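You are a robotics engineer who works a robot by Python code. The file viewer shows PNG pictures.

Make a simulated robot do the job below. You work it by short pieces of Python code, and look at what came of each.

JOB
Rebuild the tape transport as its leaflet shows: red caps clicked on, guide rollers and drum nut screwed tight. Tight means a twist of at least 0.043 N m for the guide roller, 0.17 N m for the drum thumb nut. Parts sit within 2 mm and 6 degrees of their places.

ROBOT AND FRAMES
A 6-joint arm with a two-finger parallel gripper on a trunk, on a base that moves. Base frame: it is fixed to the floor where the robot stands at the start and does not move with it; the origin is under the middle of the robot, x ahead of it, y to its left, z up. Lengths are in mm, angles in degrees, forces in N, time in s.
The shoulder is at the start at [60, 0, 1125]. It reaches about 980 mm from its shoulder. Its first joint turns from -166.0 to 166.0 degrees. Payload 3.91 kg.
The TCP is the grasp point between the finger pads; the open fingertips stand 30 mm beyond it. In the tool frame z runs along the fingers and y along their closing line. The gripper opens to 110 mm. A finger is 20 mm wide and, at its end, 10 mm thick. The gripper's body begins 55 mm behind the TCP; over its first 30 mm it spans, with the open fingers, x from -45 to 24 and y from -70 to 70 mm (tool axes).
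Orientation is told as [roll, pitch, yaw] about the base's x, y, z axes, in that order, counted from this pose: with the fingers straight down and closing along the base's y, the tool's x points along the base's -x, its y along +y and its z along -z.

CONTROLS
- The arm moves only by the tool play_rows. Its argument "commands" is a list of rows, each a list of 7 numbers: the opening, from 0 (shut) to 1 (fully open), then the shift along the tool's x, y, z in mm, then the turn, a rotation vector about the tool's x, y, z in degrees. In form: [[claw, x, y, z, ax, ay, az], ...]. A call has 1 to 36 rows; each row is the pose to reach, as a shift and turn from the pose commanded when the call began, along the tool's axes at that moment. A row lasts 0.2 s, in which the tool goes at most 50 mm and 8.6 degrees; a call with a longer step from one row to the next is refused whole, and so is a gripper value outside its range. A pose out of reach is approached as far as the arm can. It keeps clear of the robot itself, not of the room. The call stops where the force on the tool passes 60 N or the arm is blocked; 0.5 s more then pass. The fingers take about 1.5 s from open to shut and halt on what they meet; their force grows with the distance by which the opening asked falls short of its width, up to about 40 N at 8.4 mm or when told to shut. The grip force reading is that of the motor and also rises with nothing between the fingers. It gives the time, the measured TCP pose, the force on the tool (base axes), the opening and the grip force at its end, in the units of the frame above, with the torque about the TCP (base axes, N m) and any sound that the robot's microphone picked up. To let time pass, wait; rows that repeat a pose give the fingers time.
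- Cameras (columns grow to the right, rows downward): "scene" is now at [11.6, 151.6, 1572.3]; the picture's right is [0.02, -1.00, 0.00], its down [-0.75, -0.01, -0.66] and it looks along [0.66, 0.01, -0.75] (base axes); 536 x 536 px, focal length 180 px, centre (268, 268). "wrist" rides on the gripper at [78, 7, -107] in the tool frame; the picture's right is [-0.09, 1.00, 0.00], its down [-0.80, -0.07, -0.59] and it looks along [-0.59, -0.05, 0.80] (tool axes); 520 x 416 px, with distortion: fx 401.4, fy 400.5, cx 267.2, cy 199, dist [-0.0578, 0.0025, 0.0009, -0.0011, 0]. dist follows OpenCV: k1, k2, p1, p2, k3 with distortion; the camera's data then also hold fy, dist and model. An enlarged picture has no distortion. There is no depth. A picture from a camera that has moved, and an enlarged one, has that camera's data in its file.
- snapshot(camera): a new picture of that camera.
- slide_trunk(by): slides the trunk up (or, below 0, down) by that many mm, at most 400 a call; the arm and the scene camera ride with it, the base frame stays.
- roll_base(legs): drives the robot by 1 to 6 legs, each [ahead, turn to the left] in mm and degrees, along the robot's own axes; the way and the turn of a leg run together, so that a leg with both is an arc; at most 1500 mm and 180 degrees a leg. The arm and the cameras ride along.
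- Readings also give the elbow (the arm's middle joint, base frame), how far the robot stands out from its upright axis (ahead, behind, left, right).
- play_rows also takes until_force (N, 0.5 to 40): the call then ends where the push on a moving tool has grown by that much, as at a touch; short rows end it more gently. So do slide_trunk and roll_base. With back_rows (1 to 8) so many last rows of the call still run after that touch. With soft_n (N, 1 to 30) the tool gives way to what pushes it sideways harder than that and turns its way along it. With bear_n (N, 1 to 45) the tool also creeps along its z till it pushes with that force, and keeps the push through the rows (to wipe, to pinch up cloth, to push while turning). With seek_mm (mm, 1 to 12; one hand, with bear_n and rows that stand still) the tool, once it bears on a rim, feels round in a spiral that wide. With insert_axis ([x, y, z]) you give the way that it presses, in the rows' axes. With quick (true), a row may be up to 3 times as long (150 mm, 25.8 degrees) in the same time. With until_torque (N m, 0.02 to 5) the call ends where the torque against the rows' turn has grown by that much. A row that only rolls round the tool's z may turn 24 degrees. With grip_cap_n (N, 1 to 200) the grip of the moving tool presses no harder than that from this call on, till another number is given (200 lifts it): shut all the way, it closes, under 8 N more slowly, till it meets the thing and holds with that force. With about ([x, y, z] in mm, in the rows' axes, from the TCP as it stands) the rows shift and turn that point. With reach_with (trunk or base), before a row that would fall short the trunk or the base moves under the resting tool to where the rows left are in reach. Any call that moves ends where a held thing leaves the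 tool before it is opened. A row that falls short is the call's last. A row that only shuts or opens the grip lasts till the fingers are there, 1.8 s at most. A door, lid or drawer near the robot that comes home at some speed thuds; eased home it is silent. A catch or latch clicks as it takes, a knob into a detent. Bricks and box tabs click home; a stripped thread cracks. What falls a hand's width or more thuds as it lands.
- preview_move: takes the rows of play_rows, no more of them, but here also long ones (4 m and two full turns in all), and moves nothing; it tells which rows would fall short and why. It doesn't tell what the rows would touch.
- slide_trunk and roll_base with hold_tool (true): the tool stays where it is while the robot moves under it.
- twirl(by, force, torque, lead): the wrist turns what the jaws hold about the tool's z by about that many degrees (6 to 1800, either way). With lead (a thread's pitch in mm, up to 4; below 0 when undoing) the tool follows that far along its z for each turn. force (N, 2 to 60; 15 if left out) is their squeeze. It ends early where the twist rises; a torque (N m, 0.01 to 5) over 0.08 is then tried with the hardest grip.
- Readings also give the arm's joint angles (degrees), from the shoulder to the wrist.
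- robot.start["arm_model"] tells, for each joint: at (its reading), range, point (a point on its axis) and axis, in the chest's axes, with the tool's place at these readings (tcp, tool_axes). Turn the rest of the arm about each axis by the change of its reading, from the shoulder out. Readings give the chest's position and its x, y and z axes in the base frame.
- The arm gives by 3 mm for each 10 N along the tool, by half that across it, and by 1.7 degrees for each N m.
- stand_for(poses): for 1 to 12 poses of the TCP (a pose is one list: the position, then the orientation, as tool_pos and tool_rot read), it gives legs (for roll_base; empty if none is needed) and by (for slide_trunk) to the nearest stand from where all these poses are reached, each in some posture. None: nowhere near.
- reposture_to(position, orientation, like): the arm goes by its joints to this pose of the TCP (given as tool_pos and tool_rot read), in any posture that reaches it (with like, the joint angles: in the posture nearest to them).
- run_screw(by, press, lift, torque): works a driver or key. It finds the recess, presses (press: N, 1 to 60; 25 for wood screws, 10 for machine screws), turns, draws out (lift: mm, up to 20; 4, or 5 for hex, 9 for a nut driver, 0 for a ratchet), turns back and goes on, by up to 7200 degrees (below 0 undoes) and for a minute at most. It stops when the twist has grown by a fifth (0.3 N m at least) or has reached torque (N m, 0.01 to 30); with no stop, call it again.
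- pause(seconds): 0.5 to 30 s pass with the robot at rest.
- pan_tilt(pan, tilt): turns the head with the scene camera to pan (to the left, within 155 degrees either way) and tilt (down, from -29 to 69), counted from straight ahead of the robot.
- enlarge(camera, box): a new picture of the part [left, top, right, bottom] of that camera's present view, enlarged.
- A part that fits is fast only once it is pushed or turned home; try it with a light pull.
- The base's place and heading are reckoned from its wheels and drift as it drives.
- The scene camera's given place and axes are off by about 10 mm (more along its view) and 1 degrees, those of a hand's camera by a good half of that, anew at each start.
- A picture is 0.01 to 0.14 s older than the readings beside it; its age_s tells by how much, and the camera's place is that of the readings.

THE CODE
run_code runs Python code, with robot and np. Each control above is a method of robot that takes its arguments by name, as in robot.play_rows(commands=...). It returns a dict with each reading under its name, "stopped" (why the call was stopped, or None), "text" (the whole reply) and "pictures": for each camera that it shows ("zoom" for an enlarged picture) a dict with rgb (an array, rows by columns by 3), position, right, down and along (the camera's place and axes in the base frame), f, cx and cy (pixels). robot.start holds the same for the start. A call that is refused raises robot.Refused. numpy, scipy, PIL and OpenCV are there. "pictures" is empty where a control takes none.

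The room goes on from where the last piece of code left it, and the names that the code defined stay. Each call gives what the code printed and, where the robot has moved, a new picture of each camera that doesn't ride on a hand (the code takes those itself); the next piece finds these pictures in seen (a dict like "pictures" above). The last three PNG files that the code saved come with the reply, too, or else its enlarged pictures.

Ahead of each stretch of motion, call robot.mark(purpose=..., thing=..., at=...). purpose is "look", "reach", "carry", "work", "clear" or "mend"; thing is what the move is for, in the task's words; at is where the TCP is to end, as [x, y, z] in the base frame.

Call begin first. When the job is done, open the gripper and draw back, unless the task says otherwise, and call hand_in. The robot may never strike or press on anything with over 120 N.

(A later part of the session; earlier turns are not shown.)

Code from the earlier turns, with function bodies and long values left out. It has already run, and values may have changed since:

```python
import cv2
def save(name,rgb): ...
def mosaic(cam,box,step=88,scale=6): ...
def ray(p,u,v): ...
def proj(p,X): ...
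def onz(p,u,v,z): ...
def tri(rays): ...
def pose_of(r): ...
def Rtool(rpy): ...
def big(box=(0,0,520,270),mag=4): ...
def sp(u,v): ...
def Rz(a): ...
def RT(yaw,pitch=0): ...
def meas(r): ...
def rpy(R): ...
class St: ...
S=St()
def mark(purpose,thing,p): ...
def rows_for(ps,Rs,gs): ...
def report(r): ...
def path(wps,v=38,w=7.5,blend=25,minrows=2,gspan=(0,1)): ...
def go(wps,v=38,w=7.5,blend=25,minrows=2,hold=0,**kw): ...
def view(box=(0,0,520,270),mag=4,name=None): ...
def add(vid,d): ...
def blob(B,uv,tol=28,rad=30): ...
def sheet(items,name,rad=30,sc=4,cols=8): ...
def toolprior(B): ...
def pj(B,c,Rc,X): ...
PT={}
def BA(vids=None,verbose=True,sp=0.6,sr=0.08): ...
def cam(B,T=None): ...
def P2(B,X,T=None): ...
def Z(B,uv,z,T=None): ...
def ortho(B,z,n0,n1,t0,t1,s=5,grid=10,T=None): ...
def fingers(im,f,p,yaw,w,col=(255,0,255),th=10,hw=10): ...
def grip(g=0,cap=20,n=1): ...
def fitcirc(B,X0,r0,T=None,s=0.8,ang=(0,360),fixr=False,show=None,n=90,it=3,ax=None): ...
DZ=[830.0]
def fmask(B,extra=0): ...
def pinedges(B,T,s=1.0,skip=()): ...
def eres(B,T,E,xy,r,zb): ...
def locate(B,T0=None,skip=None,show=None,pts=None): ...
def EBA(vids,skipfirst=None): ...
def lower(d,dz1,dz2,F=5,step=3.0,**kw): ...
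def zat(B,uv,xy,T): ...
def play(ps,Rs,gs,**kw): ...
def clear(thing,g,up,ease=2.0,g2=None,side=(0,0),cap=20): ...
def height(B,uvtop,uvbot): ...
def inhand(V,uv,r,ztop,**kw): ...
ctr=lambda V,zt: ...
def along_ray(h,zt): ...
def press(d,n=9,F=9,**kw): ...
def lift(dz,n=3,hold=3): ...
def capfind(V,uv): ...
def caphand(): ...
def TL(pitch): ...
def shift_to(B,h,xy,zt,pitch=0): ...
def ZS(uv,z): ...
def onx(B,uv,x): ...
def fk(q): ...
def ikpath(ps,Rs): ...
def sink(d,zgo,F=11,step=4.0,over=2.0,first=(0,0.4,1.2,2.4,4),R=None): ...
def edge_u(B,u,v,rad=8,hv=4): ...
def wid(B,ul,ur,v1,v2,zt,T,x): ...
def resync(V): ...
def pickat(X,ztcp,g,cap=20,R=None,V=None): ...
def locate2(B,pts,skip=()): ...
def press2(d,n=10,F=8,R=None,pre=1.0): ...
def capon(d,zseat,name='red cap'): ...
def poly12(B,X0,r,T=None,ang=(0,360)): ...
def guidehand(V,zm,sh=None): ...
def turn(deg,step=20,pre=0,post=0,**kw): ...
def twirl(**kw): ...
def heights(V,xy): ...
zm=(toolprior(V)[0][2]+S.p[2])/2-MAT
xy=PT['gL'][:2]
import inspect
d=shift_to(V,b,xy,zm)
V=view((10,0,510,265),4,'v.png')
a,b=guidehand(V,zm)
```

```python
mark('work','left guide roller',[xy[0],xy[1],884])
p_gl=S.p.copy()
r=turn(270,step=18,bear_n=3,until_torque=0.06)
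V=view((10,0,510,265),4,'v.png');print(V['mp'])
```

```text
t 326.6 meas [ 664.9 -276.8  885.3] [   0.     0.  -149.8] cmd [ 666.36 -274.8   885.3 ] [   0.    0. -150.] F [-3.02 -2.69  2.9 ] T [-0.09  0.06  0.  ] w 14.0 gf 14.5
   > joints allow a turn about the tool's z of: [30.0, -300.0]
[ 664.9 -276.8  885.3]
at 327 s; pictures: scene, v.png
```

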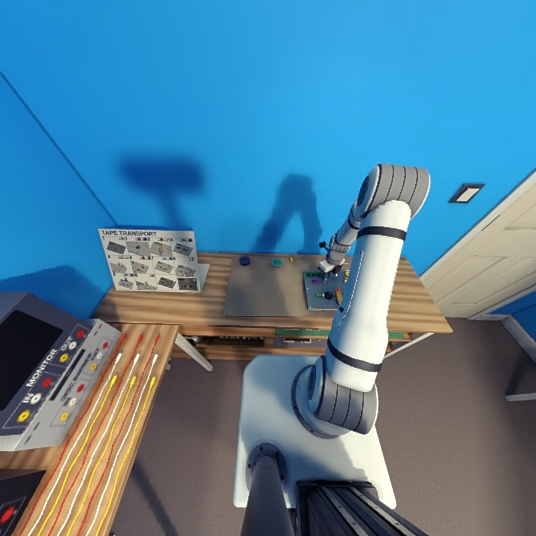

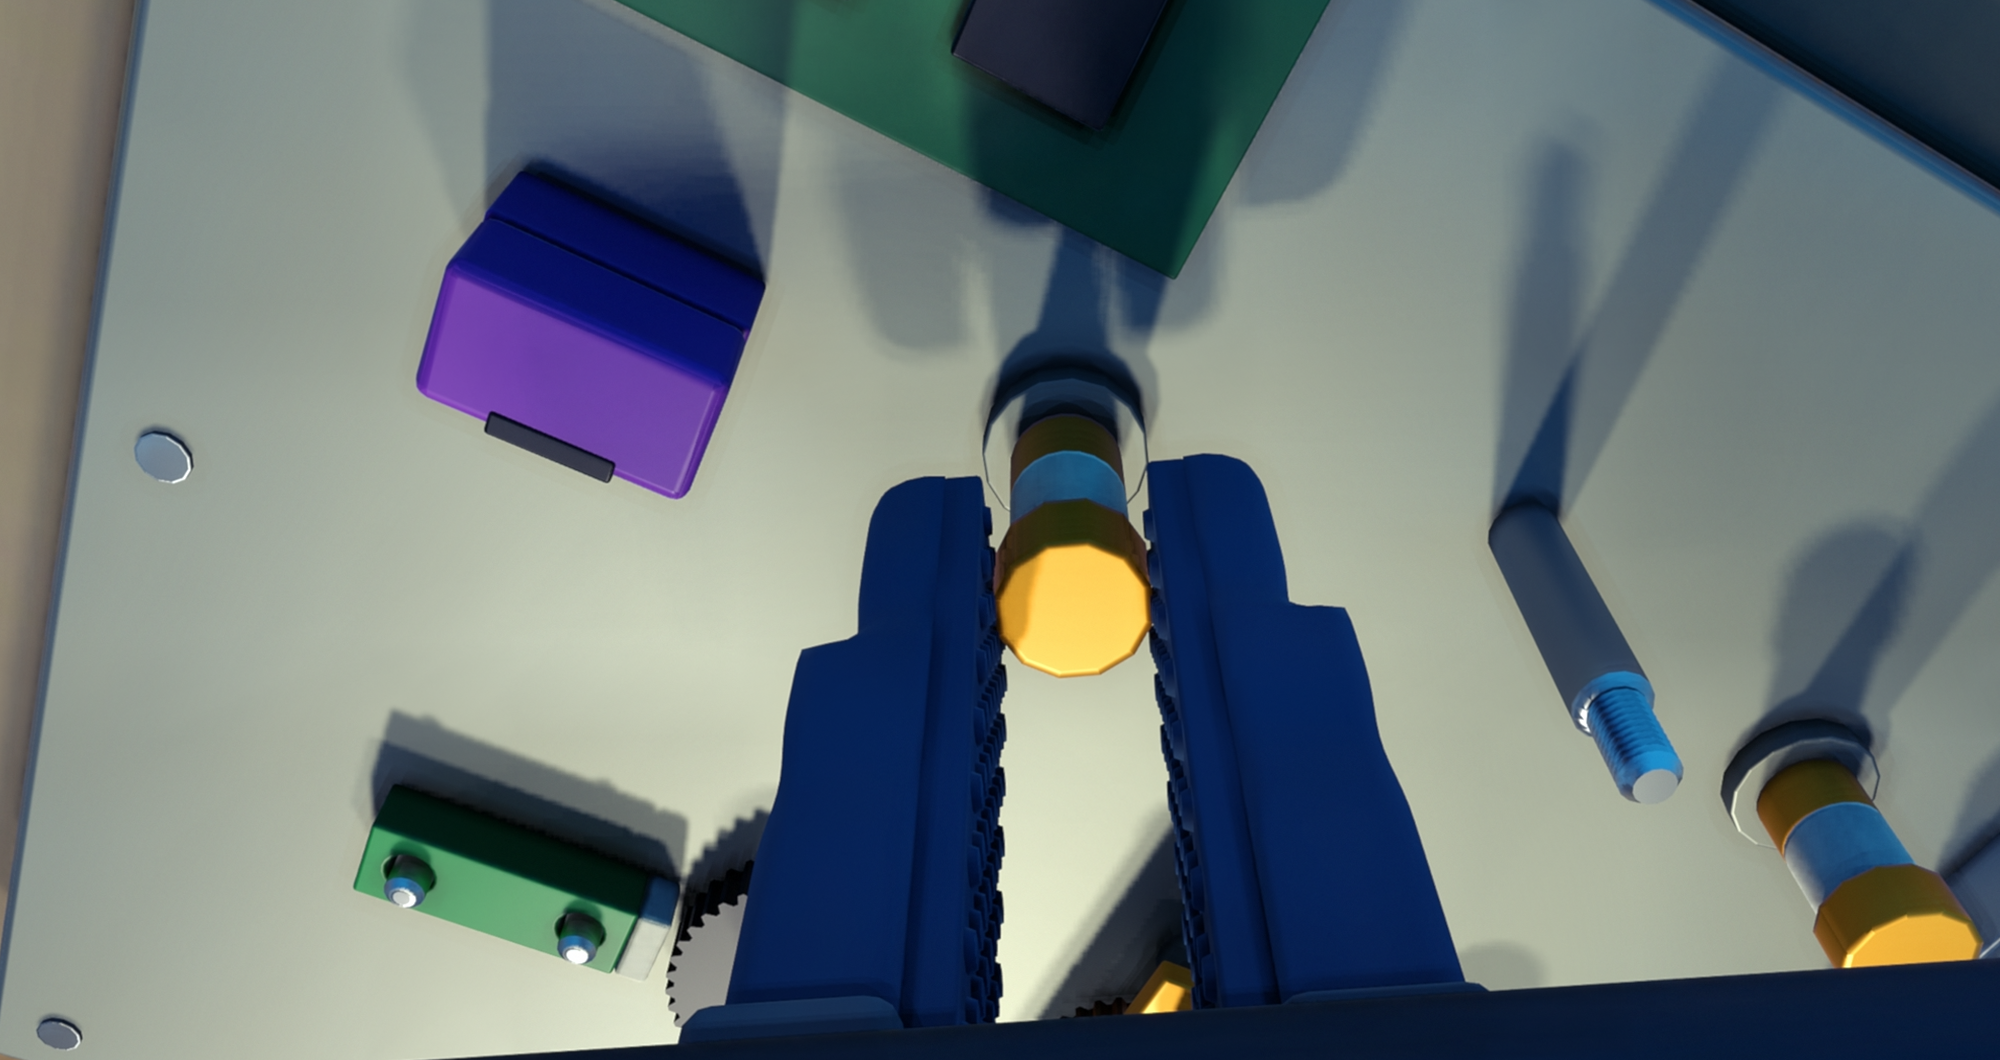

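```python
locate2(V,{'pcb1':(1175,278),'scrL':(163,457),'drum':(1656,786),'bL1':(576,955),'bL2':(402,898),'scrFL':(59,1034)})
a,b=guidehand(V,zm);print(shift_to(V,b,xy,zm),shift_to(V,a,xy,zm-29.7),V['T'][0][2]-zm-DZ[0])
heights(V,xy)
```

```text
locate 82 n 27 pins 1 med 0.086 inl 0.59 T-prior [ 0.26 -0.69 -0.04  0.02  0.06  0.24] sd [0.07 0.09 0.12] T [ 665.48 -277.09  885.46] [  -0.06   -0.04 -149.49] T-cmd [-0.88 -2.29  0.16]
[[-2.8, 0.7], [-1.0, 0.7], [-1.0, -2.2], [-0.5, 0.3], [0.0, 0.4], [2.2, 1.2]]
50.09300695727961 (array([ 0.15, -0.13,  7.23, 29.51]), np.float64(0.006573434875484452)) (array([ 0.58, -0.15, 49.89]), 5.92, 0.01985724227297414, 0.9333333333333333)
[-0.08  0.14] [0.25 0.39] 5.563546252026413
foot [ 665.24 -276.96  834.01] [ 665.84 -276.64    5.62]
top [ 664.2  -277.59  863.51] [ 665.86 -276.68   36.86]
boss foot [ 666.29 -277.17  829.81] [ 666.17 -277.23   -0.29]
at 327 s; pictures: none, as the robot has not moved
```

```python
def back(deg,gopen,cap,shift=(0,0,0)):
    """open, roll back, shut again - one call"""
    n=int(np.ceil(deg/23));R0=S.R.copy();sh=R0.T@np.array(shift,float)
    rows=[[gopen/110,0,0,0,0,0,0]]
    if np.any(sh): rows+=[[gopen/110,*map(float,sh),0,0,-8.]];a0=8.
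    else: a0=0
    n=int(np.ceil((deg-a0)/23))
    rows+=[[gopen/110,*map(float,sh),0,0,-float(a)] for a in np.linspace(a0,deg,n+1)[1:]]
    rows+=[[gopen/110,*map(float,sh),0,0,-float(deg)],[0,*map(float,sh),0,0,-float(deg)]]
    r=robot.play_rows(commands=rows,grip_cap_n=cap);S.r=r
    S.R=R0@Rz(-deg);S.p=S.p+np.array(shift,float);S.g=0;report(r);return r
r=back(270,23,11,shift=(-0.2,-0.2,0.8))
V=view((10,0,510,265),4,'v0.png');a,b=guidehand(V,zm-.6)
if not r['stopped']:
    r=turn(270,step=18,bear_n=2,until_torque=0.05)
V=view((10,0,510,265),4,'v.png');print(V['mp'])
```

```text
t 331.6 meas [ 665.6  -277.18  886.8 ] [  0.3   0.1 120. ] cmd [ 666.16 -275.    886.1 ] [  0.   0. 120.] F [0.05 0.09 0.8 ] T [ 0.01 -0.   -0.02] w 14.2 gf 10.4
   > mean force: [0.1, -0.28, 0.28]
   > joints allow a turn about the tool's z of: [300.0, -30.0]
49.49300695727961 (array([ 0.19, -0.1 ,  7.2 , -0.35]), np.float64(0.006360303015885638)) (array([ 0.31, -0.21, 49.29]), 5.92, 0.020664046283489945, 0.8111111111111111)
t 335.1 meas [ 665.08 -276.67  885.5 ] [   0.1   -0.1 -150.1] cmd [ 666.16 -275.    885.5 ] [   0.    0. -150.] F [ 0.12 -3.81  0.7 ] T [-0.04  0.02  0.01] w 14.2 gf 10.0
   > joints allow a turn about the tool's z of: [30.0, -300.0]
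[ 665.08 -276.67  885.5 ]
at 335 s; pictures: scene, v0.png, v.png
```

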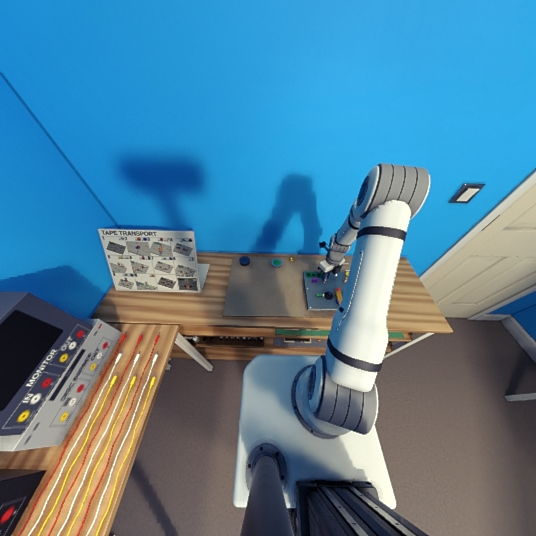

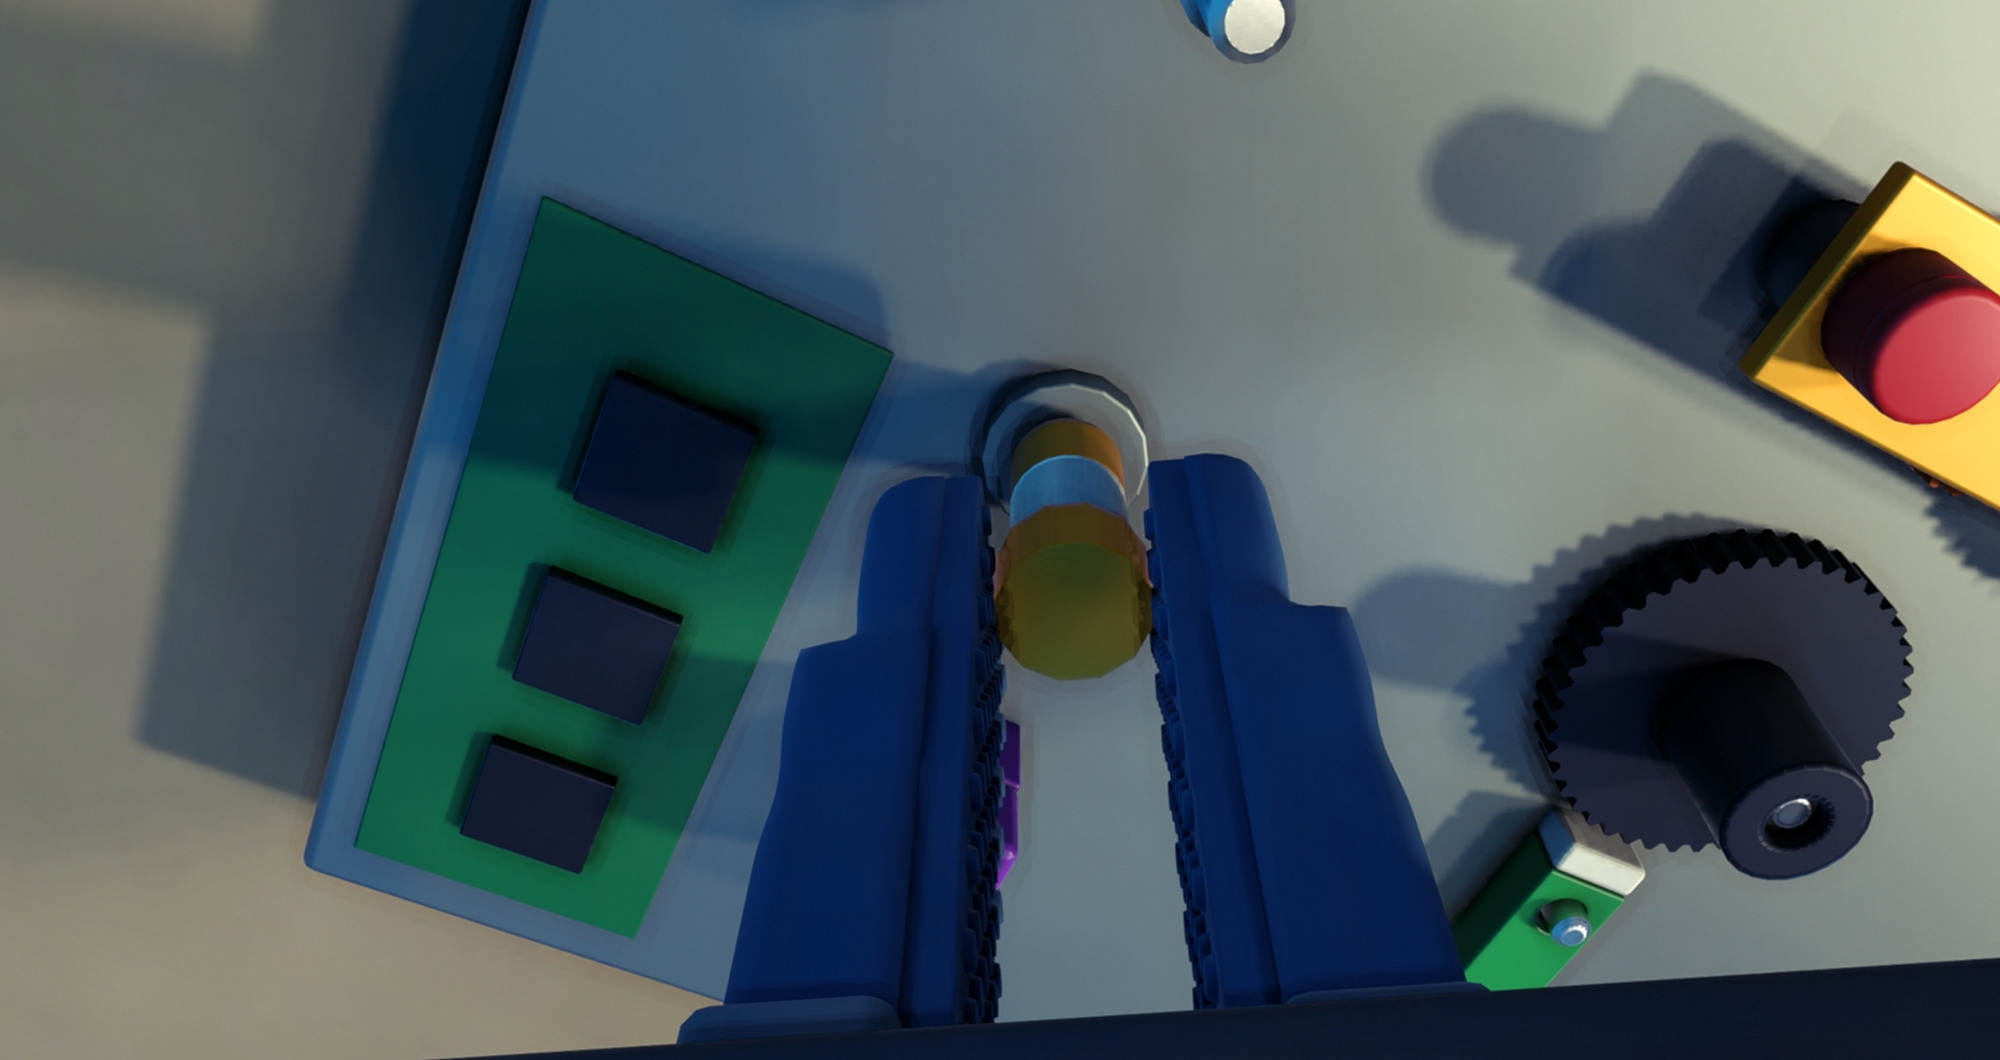

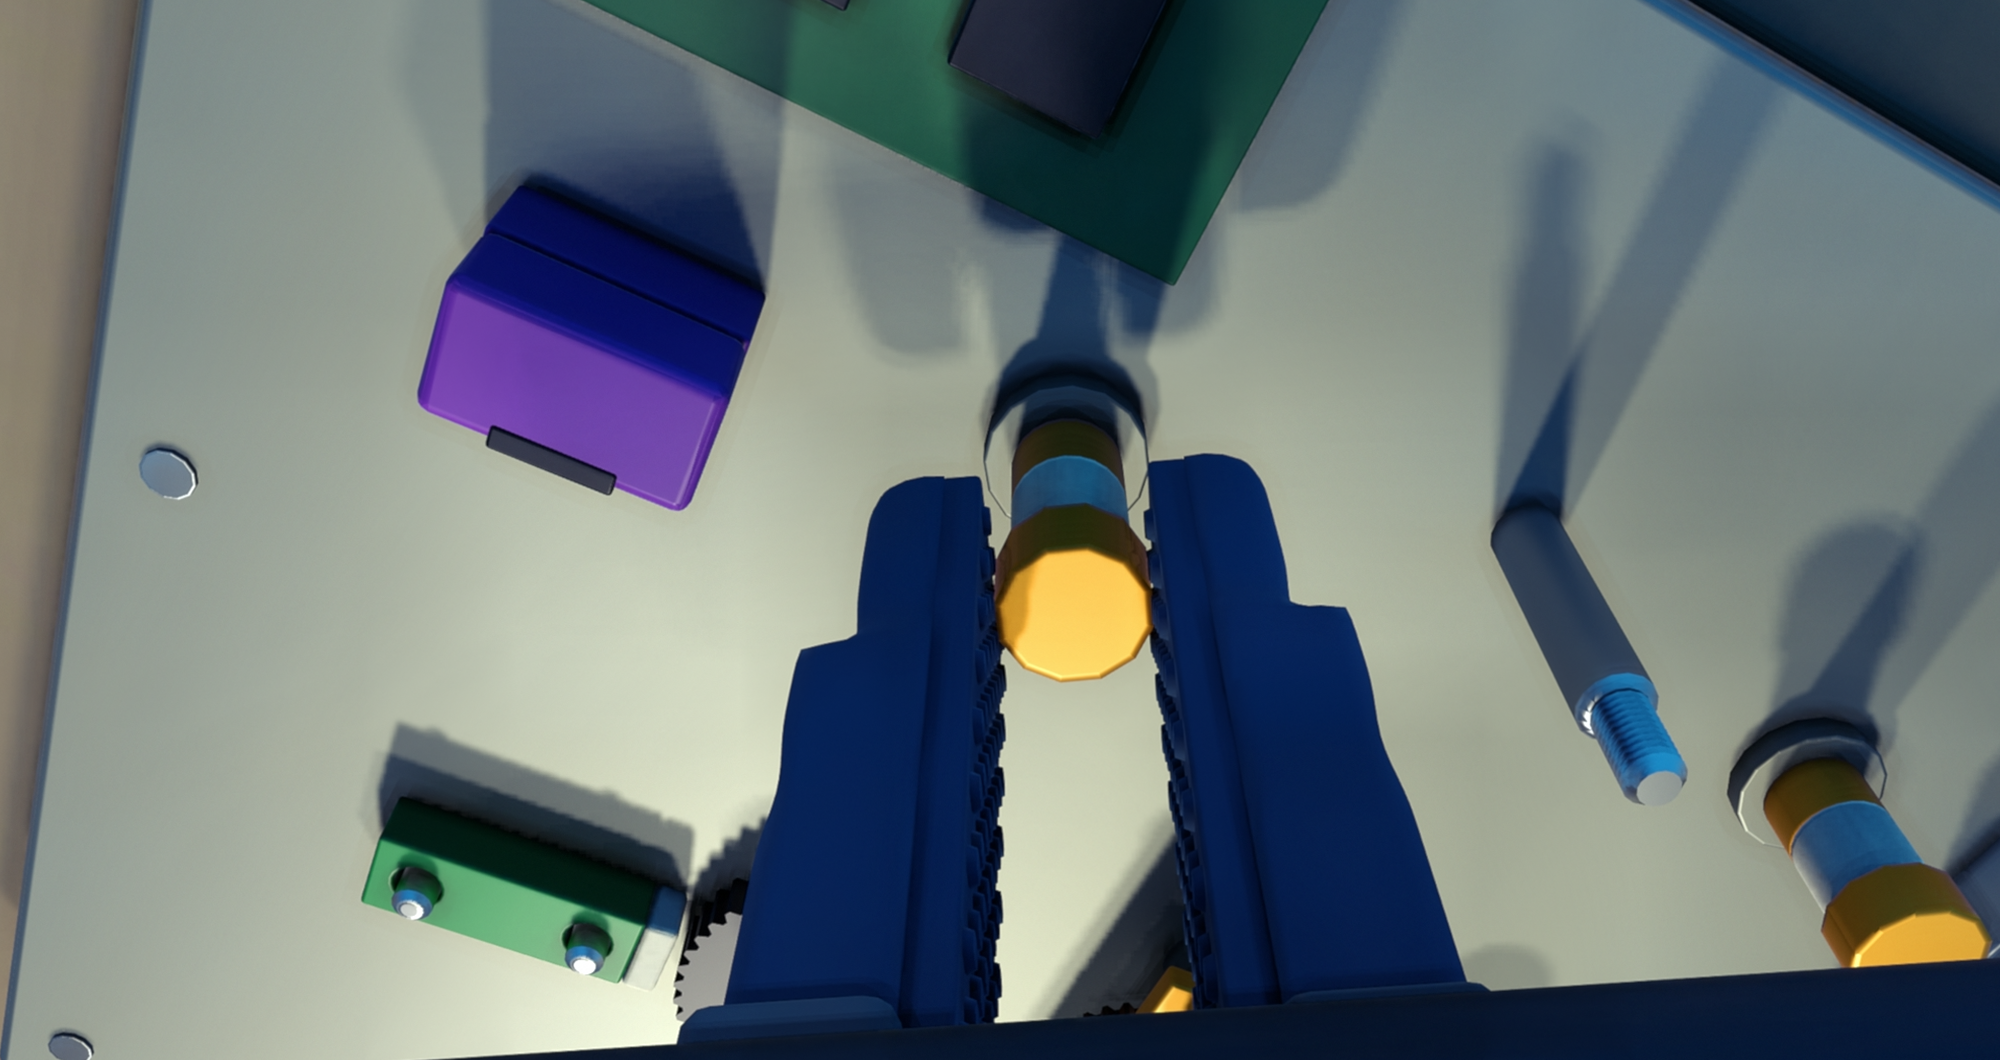

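```python
r=back(270,23,11,shift=(0,0,0))
if not r['stopped']:
    r=turn(270,step=18,bear_n=2,until_torque=0.05)
V=view((10,0,510,265),4,'v.png');print(V['mp'])
```

```text
t 339.3 meas [ 664.91 -276.35  885.  ] [ -0.1   0.1 120.3] cmd [ 666.16 -275.    885.5 ] [  0.   0. 120.] F [-1.79 -0.18  0.5 ] T [-0.04  0.07 -0.02] w 14.2 gf 9.8
   > mean force: [0.04, -0.45, 0.24]
   > joints allow a turn about the tool's z of: [300.0, -30.0]
t 342.8 meas [ 664.48 -277.15  883.8 ] [   0.2   -0.2 -149.8] cmd [ 666.16 -275.    883.8 ] [   0.    0. -150.] F [-0.24 -0.44  4.1 ] T [-0.03  0.01  0.03] w 14.3 gf 9.7
   > joints allow a turn about the tool's z of: [30.0, -300.0]
[ 664.48 -277.15  883.8 ]
at 343 s; pictures: scene, v.png
```

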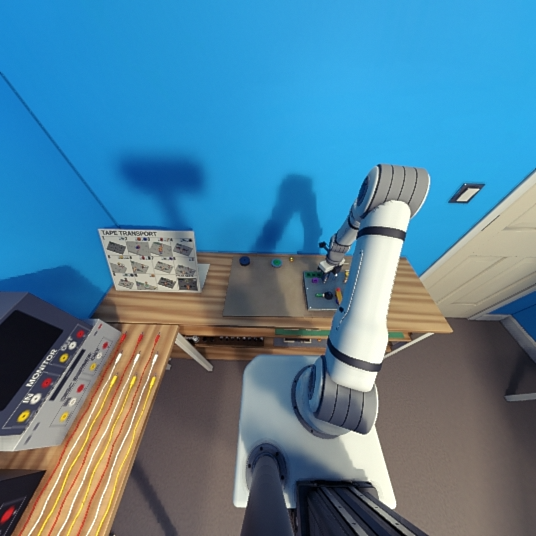

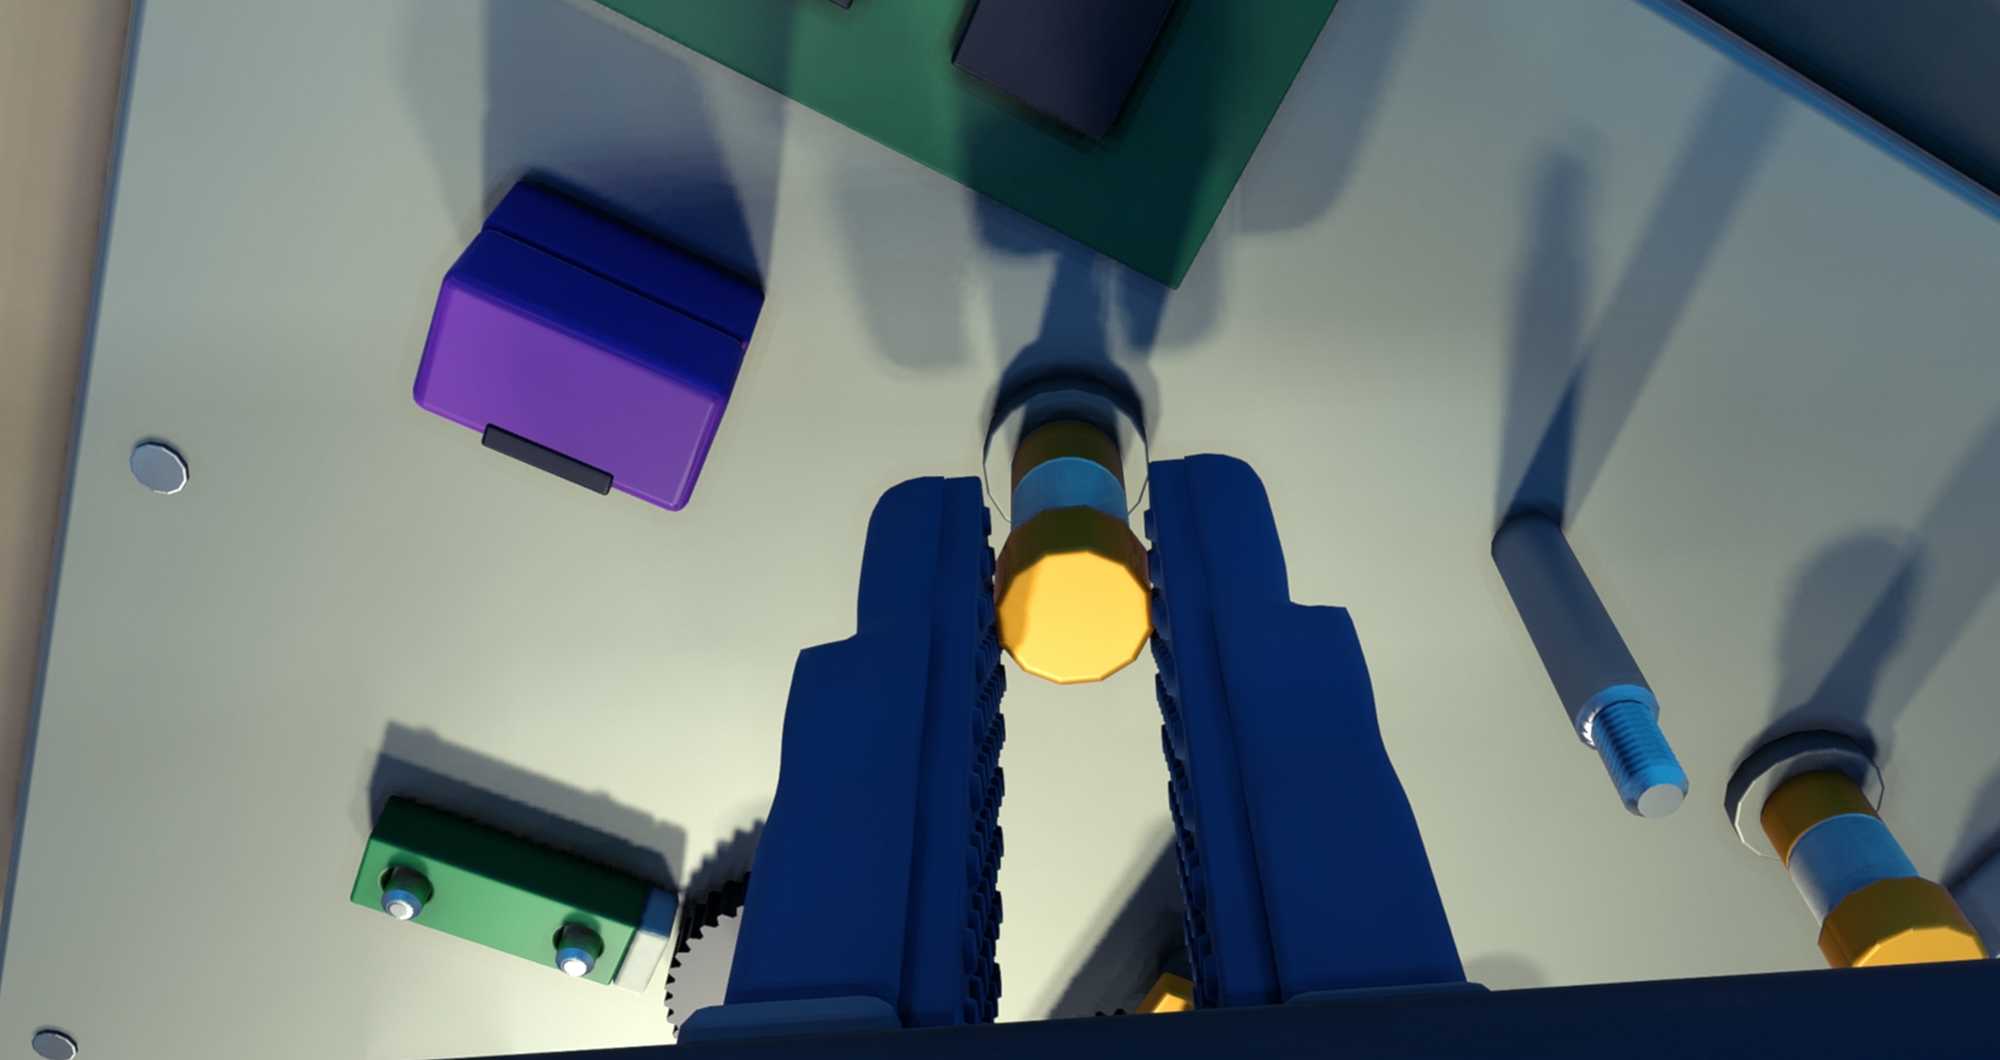

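```python
r=twirl(by=720,force=11,torque=0.07,lead=0.8)
V=view((10,0,510,265),4,'v.png');print(V['mp'])
```

```text
clock: 379.4
tool_pos: [718.5, 68.9, 883.0]
tool_rot: [-0.2, 0.2, 26.7]
wrist_force: [-0.8, 0.8, -0.4]
mean force: [-0.22, -0.12, 0.13]
wrist_torque: [0.0, -0.01, 0.0]
gripper_width: 23.9
gripper_force: 0.1
joint angles: [15.1, 42.4, 0.0, 109.2, -0.5, 28.6, -13.2]
elbow: [514.6, 24.8, 1393.0]
trunk travel left (down, up): [-550.0, 60.0]
robot x, y, heading: [170.5, -71.3, 28.0]
stands out: [604.0, 260.0, 263.0, 263.0]
chest position: [171.8, -71.3, 1124.9]
chest axes: [[0.8817, 0.4717, -0.0002], [-0.4717, 0.8817, 0.0], [0.0002, 0.0001, 1.0]]
head pan, tilt: [1.0, 48.8]
stops so far: 1
fingers rolled: 269.0
strokes: 5
stopped: the twist at the wrist rose to the torque asked for
[ 666.26 -277.64  883.  ] [-0.2  0.2 -1.4]
[ 666.26 -277.64  883.  ]
at 379 s; pictures: scene, v.png
```

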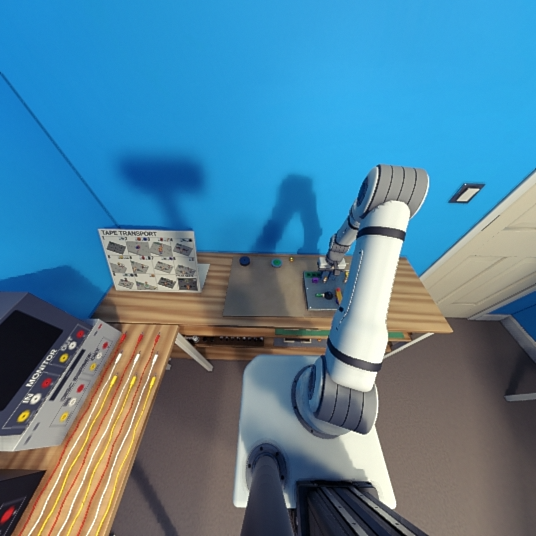

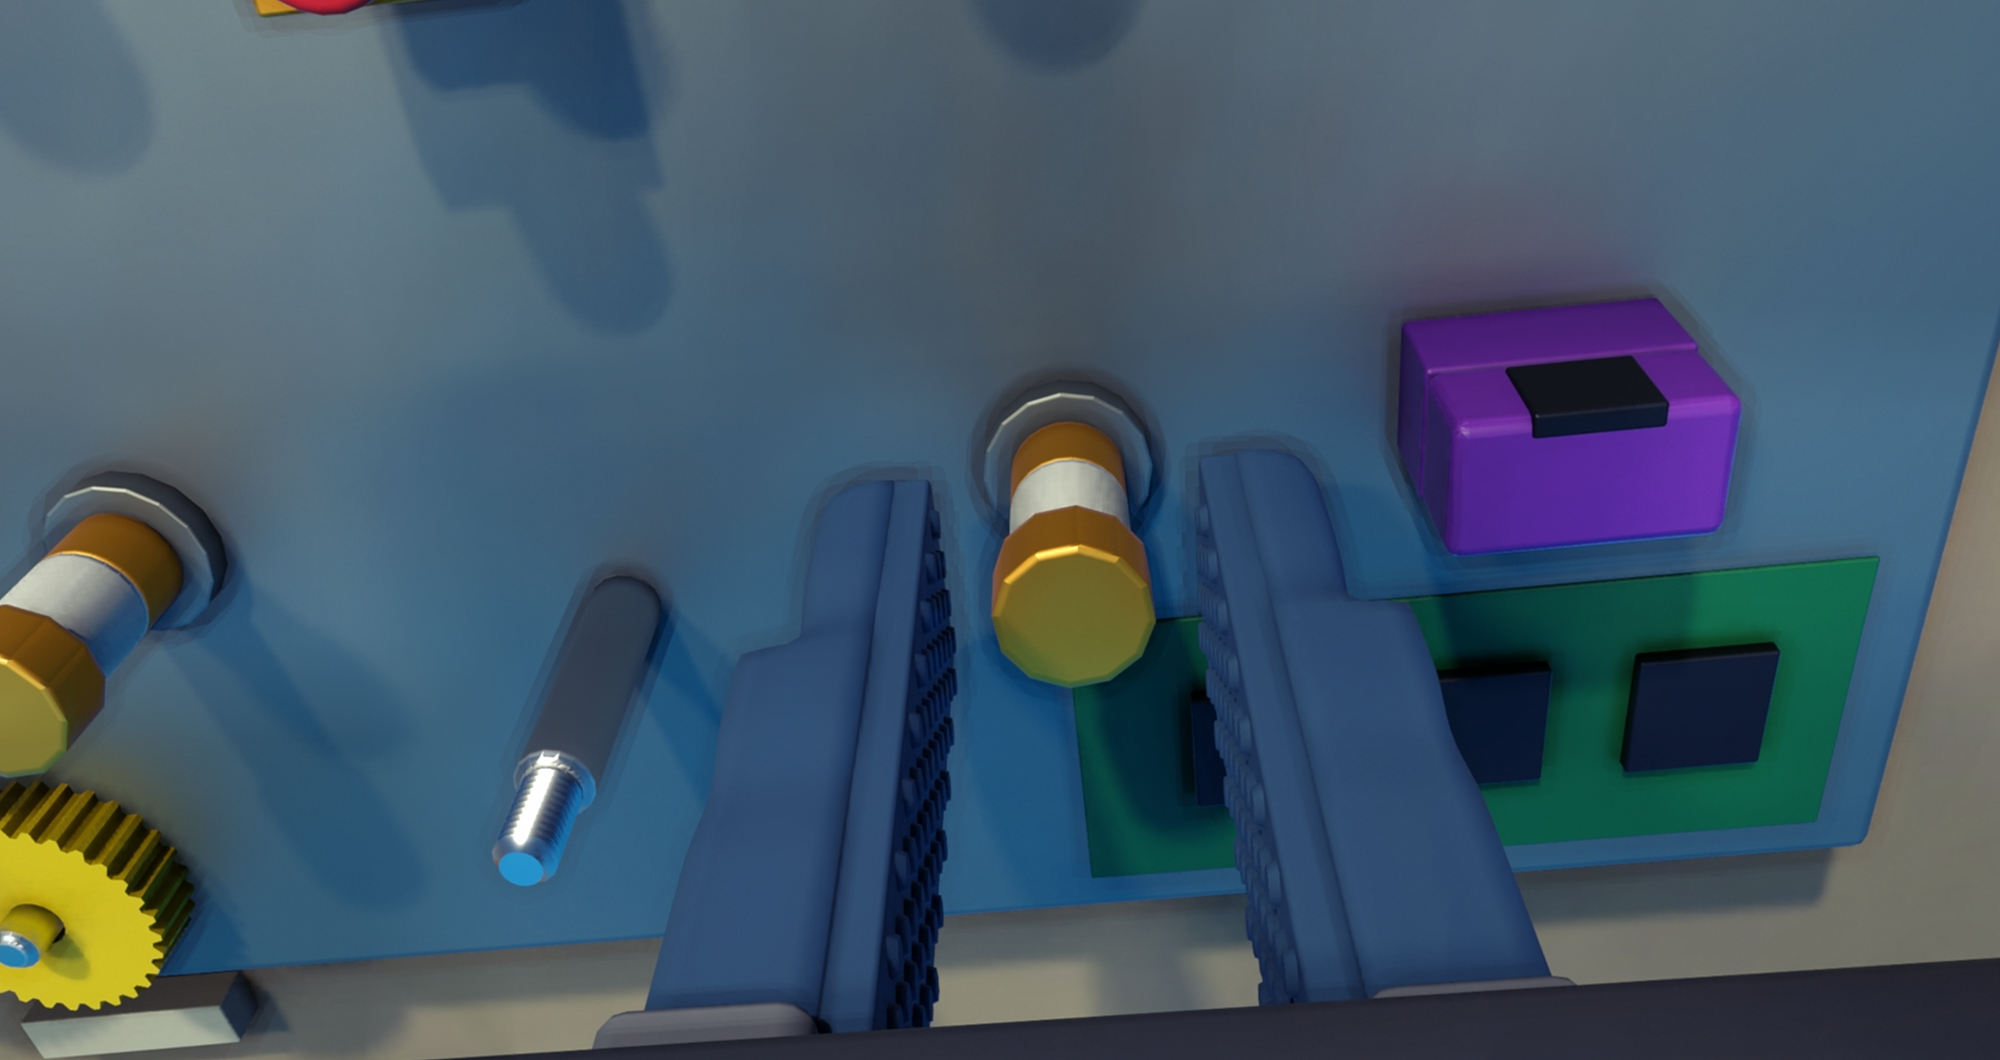

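```python
locate2(V,{'pcb2':(1091,877),'pcb3':(1879,557),'pcb4':(1816,821),'drum':(521,868),'yel':(14,950)})
heights(V,xy);heights(V,PT['gR'][:2])
print(S.p,rpy(S.R),V['T'][0]);print({k:np.round(v,2).tolist() for k,v in PT.items()})
print([ (i,np.round(v['p']).tolist(),np.round(rpy(v['R'])).tolist()) for i,v in enumerate(S.views)])
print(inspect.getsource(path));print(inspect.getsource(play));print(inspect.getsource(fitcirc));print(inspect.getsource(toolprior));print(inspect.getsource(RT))
```

```text
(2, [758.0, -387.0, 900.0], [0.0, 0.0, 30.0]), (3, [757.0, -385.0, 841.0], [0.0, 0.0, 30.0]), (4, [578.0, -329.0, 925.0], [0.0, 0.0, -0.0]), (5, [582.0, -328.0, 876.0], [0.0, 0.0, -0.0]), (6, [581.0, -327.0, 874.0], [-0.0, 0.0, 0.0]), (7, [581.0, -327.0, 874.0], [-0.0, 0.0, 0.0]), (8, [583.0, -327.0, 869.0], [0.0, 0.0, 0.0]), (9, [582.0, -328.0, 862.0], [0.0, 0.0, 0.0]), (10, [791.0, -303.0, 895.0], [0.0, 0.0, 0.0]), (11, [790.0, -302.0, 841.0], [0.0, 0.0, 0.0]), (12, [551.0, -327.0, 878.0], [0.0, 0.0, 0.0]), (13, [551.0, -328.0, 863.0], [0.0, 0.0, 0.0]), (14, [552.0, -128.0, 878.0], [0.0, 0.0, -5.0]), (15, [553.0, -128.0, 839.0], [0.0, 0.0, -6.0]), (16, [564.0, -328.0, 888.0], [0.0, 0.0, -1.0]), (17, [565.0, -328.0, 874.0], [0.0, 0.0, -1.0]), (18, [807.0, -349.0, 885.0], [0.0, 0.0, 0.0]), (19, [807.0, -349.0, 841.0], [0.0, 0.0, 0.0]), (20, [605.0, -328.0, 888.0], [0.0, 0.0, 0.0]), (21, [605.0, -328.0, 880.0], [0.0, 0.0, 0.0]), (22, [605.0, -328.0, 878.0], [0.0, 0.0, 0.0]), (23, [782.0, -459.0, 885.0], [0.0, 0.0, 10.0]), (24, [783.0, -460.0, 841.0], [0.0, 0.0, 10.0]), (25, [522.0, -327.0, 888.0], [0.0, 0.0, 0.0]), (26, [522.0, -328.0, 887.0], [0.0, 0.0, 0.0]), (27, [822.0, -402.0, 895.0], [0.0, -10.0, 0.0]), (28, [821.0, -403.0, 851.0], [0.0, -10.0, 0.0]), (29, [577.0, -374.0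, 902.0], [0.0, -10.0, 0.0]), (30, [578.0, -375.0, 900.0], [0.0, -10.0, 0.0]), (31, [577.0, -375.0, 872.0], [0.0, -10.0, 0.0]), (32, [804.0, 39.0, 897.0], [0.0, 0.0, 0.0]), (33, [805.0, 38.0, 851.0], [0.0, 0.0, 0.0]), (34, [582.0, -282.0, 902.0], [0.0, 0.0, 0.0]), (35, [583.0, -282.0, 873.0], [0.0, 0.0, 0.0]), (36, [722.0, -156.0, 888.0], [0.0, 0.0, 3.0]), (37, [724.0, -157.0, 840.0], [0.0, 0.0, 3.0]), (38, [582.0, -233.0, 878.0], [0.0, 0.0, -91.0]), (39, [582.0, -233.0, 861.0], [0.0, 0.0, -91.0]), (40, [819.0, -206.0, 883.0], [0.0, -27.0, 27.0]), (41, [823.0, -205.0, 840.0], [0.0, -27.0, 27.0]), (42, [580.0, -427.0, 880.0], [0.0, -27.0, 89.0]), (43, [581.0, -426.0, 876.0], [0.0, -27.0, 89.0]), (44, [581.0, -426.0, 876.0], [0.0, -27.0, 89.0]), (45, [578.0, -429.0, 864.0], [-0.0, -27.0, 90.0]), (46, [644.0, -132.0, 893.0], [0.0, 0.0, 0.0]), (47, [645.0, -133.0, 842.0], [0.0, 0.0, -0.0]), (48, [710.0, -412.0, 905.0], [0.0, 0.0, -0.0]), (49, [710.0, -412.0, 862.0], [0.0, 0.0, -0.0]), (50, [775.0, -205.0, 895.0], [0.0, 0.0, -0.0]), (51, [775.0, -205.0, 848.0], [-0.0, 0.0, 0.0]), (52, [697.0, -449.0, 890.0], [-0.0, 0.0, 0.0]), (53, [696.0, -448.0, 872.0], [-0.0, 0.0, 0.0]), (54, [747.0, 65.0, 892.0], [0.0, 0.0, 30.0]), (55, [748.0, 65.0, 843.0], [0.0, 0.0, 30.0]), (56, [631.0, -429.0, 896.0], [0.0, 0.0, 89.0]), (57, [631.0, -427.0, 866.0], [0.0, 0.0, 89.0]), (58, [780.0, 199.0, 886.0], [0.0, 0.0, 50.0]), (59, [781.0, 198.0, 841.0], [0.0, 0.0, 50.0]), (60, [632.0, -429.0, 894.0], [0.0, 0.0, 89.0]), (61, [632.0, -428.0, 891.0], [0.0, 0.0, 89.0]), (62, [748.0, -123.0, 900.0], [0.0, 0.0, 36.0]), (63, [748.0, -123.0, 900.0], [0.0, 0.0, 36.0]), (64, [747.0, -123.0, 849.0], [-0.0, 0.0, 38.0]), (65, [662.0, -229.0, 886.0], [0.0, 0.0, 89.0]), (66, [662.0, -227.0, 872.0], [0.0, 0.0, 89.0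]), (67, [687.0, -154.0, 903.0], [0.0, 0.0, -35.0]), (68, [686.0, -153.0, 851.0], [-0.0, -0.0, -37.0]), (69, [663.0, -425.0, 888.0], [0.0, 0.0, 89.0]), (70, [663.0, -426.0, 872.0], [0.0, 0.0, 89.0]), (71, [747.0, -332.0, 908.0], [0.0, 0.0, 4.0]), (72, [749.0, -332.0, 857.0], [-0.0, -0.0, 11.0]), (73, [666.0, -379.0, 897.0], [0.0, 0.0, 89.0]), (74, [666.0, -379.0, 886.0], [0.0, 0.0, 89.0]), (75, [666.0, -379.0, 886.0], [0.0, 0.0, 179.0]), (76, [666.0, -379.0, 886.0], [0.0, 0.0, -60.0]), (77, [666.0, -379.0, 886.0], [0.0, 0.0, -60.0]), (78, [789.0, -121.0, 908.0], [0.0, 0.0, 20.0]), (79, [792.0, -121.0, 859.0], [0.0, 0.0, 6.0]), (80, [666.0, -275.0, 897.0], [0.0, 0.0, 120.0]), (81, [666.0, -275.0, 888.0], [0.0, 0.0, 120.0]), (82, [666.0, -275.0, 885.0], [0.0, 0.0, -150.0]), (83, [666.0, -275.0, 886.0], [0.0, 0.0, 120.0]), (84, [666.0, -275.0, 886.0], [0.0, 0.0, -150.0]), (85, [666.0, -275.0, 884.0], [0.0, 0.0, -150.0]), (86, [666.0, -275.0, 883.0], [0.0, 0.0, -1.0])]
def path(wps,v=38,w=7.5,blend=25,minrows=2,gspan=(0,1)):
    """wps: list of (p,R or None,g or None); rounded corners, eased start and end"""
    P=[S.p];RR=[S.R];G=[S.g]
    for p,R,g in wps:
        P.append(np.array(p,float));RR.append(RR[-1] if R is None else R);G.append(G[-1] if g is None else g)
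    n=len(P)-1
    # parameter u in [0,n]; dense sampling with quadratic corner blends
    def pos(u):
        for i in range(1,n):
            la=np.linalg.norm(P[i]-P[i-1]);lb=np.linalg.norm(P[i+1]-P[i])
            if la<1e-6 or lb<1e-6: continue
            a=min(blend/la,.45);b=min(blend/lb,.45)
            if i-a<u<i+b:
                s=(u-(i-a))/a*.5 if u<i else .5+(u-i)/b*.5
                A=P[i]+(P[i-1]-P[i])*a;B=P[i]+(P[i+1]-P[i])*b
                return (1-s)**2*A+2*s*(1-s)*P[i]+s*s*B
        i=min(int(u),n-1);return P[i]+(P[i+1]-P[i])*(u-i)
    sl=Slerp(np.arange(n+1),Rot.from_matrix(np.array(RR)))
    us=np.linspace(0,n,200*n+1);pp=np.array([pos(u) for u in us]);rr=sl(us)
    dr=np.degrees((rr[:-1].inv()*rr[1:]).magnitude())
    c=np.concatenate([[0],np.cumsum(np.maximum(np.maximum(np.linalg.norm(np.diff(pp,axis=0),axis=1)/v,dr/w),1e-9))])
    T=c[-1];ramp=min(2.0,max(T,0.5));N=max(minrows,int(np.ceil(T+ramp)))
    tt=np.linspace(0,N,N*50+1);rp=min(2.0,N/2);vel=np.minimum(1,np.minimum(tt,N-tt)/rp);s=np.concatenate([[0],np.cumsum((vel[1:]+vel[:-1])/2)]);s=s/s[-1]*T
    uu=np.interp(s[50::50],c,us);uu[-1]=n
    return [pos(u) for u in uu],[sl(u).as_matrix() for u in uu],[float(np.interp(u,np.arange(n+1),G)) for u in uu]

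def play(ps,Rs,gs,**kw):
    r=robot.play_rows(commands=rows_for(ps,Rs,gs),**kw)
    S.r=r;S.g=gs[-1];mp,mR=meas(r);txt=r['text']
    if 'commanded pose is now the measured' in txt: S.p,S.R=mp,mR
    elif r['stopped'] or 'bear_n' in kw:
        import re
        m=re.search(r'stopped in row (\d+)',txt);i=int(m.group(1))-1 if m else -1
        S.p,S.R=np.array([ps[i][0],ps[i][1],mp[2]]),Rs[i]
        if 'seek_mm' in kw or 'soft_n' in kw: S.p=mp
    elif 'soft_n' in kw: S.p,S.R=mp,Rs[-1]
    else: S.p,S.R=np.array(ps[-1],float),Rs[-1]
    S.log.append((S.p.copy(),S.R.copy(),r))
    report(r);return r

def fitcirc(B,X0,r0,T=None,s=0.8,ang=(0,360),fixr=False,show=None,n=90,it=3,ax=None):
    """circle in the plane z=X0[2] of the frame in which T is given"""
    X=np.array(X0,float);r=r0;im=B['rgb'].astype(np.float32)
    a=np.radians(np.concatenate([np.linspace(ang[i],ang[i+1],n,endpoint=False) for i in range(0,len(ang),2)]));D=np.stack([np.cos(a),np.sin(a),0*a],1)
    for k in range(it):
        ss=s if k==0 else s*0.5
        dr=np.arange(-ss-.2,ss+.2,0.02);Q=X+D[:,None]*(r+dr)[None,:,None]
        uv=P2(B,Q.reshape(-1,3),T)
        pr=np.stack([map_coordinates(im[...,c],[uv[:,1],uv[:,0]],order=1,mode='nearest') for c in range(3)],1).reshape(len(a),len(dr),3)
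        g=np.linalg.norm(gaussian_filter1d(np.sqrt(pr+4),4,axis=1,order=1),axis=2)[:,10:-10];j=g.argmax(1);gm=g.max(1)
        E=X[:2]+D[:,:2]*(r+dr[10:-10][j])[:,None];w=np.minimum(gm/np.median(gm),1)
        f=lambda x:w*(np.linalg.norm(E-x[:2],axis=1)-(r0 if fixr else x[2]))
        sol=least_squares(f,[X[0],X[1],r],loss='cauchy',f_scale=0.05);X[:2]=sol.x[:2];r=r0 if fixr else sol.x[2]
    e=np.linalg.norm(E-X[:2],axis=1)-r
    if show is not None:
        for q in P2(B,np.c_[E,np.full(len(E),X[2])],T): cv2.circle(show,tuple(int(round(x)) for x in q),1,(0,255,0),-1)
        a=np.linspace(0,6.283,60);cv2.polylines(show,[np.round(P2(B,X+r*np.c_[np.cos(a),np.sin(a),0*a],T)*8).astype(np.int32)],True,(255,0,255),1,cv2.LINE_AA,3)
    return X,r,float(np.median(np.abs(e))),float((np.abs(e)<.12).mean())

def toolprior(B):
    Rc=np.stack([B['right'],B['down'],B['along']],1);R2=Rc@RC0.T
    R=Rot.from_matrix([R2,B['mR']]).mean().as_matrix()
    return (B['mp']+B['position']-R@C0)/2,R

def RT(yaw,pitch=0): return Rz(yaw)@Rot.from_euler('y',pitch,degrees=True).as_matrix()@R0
at 379 s; pictures: none, as the robot has not moved
```

```python
heights(V,xy);heights(V,PT['gR'][:2])
print(S.p,rpy(S.R),V['T'][0]);print({k:np.round(v,2).tolist() for k,v in PT.items()})
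from PIL import Image
def small(i,w=1000): 
    im=S.views[i]['rgb'];return cv2.resize(im,(w,int(im.shape[0]*w/im.shape[1])),interpolation=cv2.INTER_AREA)
ims=[small(i) for i in (32,58,54,78)];h=max(i.shape[0] for i in ims);ims=[np.pad(i,((0,h-i.shape[0]),(0,0),(0,0))) for i in ims]
save('m.png',np.vstack([np.hstack(ims[:2]),np.hstack(ims[2:])]))
z=robot.enlarge(camera='scene',box=[95,220,215,300]);save('leaf.png',z['pictures']['zoom']['rgb'])
```

```text
foot [ 665.57 -276.6   834.01] [ 665.76 -276.62    3.81]
top [ 665.88 -276.49  863.51] [ 665.77 -276.49   33.89]
boss foot [ 665.08 -276.33  829.81] [ 665.78 -276.37   -1.51]
foot [ 664.54 -380.93  834.01] [ 664.49 -380.86    4.31]
top [ 664.85 -381.11  863.51] [ 664.62 -380.77   34.1 ]
boss foot [ 665.55 -381.01  829.81] [ 665.14 -380.41    0.88]
[ 666.16 -275.    883.  ] [ 0.   0.  -1.4] [ 665.85 -276.22  882.87]
{'scrL': [621.84, -187.82, 830.04], 'scrR': [618.77, -468.61, 830.05], 'pinch': [631.02, -428.41, 856.63], 'capstan': [631.16, -415.92, 857.42], 'hRs': [662.15, -416.75, 841.49], 'gR': [664.66, -380.74, 841.59], 'gL': [665.77, -276.51, 841.58], 'drum': [678.22, -328.77, 877.48], 'hLb': [661.26, -235.47, 841.46], 'hLs': [661.37, -221.48, 841.46], 'yel': [709.38, -411.28, 845.33], 'postB': [604.18, -327.95, 852.44], 'pcb1': [686.83, -278.62, 830.09], 'pcb2': [724.47, -278.83, 830.08], 'pcb3': [687.94, -186.97, 830.08], 'o_orange': [757.62, -384.86, 818.53], 'o_blue': [791.25, -302.66, 816.0], 'o_white': [776.18, -204.84, 821.23], 'o_reelR': [825.57, -402.01, 834.35], 'o_capR': [781.53, -459.2, 817.89], 'o_capM': [806.95, -348.41, 817.9], 'o_guide2': [747.68, -331.76, 837.86], 'o_b1a': [825.22, -209.42, 816.52], 'o_b1b': [836.97, -190.98, 816.52], 'matBR': [851.57, -485.83, 810.86], 'o_b2a': [716.69, -155.92, 816.52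], 'w1a': [746.83, -444.68, 817.34], 'w1b': [754.22, -444.52, 817.34], 'w1c': [754.13, -412.89, 817.35], 'w1d': [746.43, -413.16, 817.34], 'w2a': [796.44, -444.28, 817.34], 'w2b': [803.76, -444.41, 817.34], 'w2c': [803.63, -412.79, 817.34], 'w2d': [796.23, -412.7, 817.34], 'pBlue': [550.05, -327.37, 840.69], 'pOrange': [581.68, -327.74, 840.69], 'reelR': [579.57, -373.82, 855.47], 'reelL': [580.63, -281.62, 855.46], 'bR1': [579.16, -406.87, 842.37], 'bR2': [578.95, -428.88, 842.37], 'bL1': [581.0, -248.58, 842.32], 'bL2': [581.21, -226.53, 842.34], 'hRb': [662.01, -430.8, 841.51], 'postF': [521.88, -327.08, 852.43], 'scrFL': [522.0, -186.79, 830.05], 'scrFR': [518.74, -467.53, 830.71], 'white': [696.95, -449.21, 845.31], 'pcb4': [725.67, -187.16, 830.08]}
at 379 s; pictures: m.png, leaf.png
```

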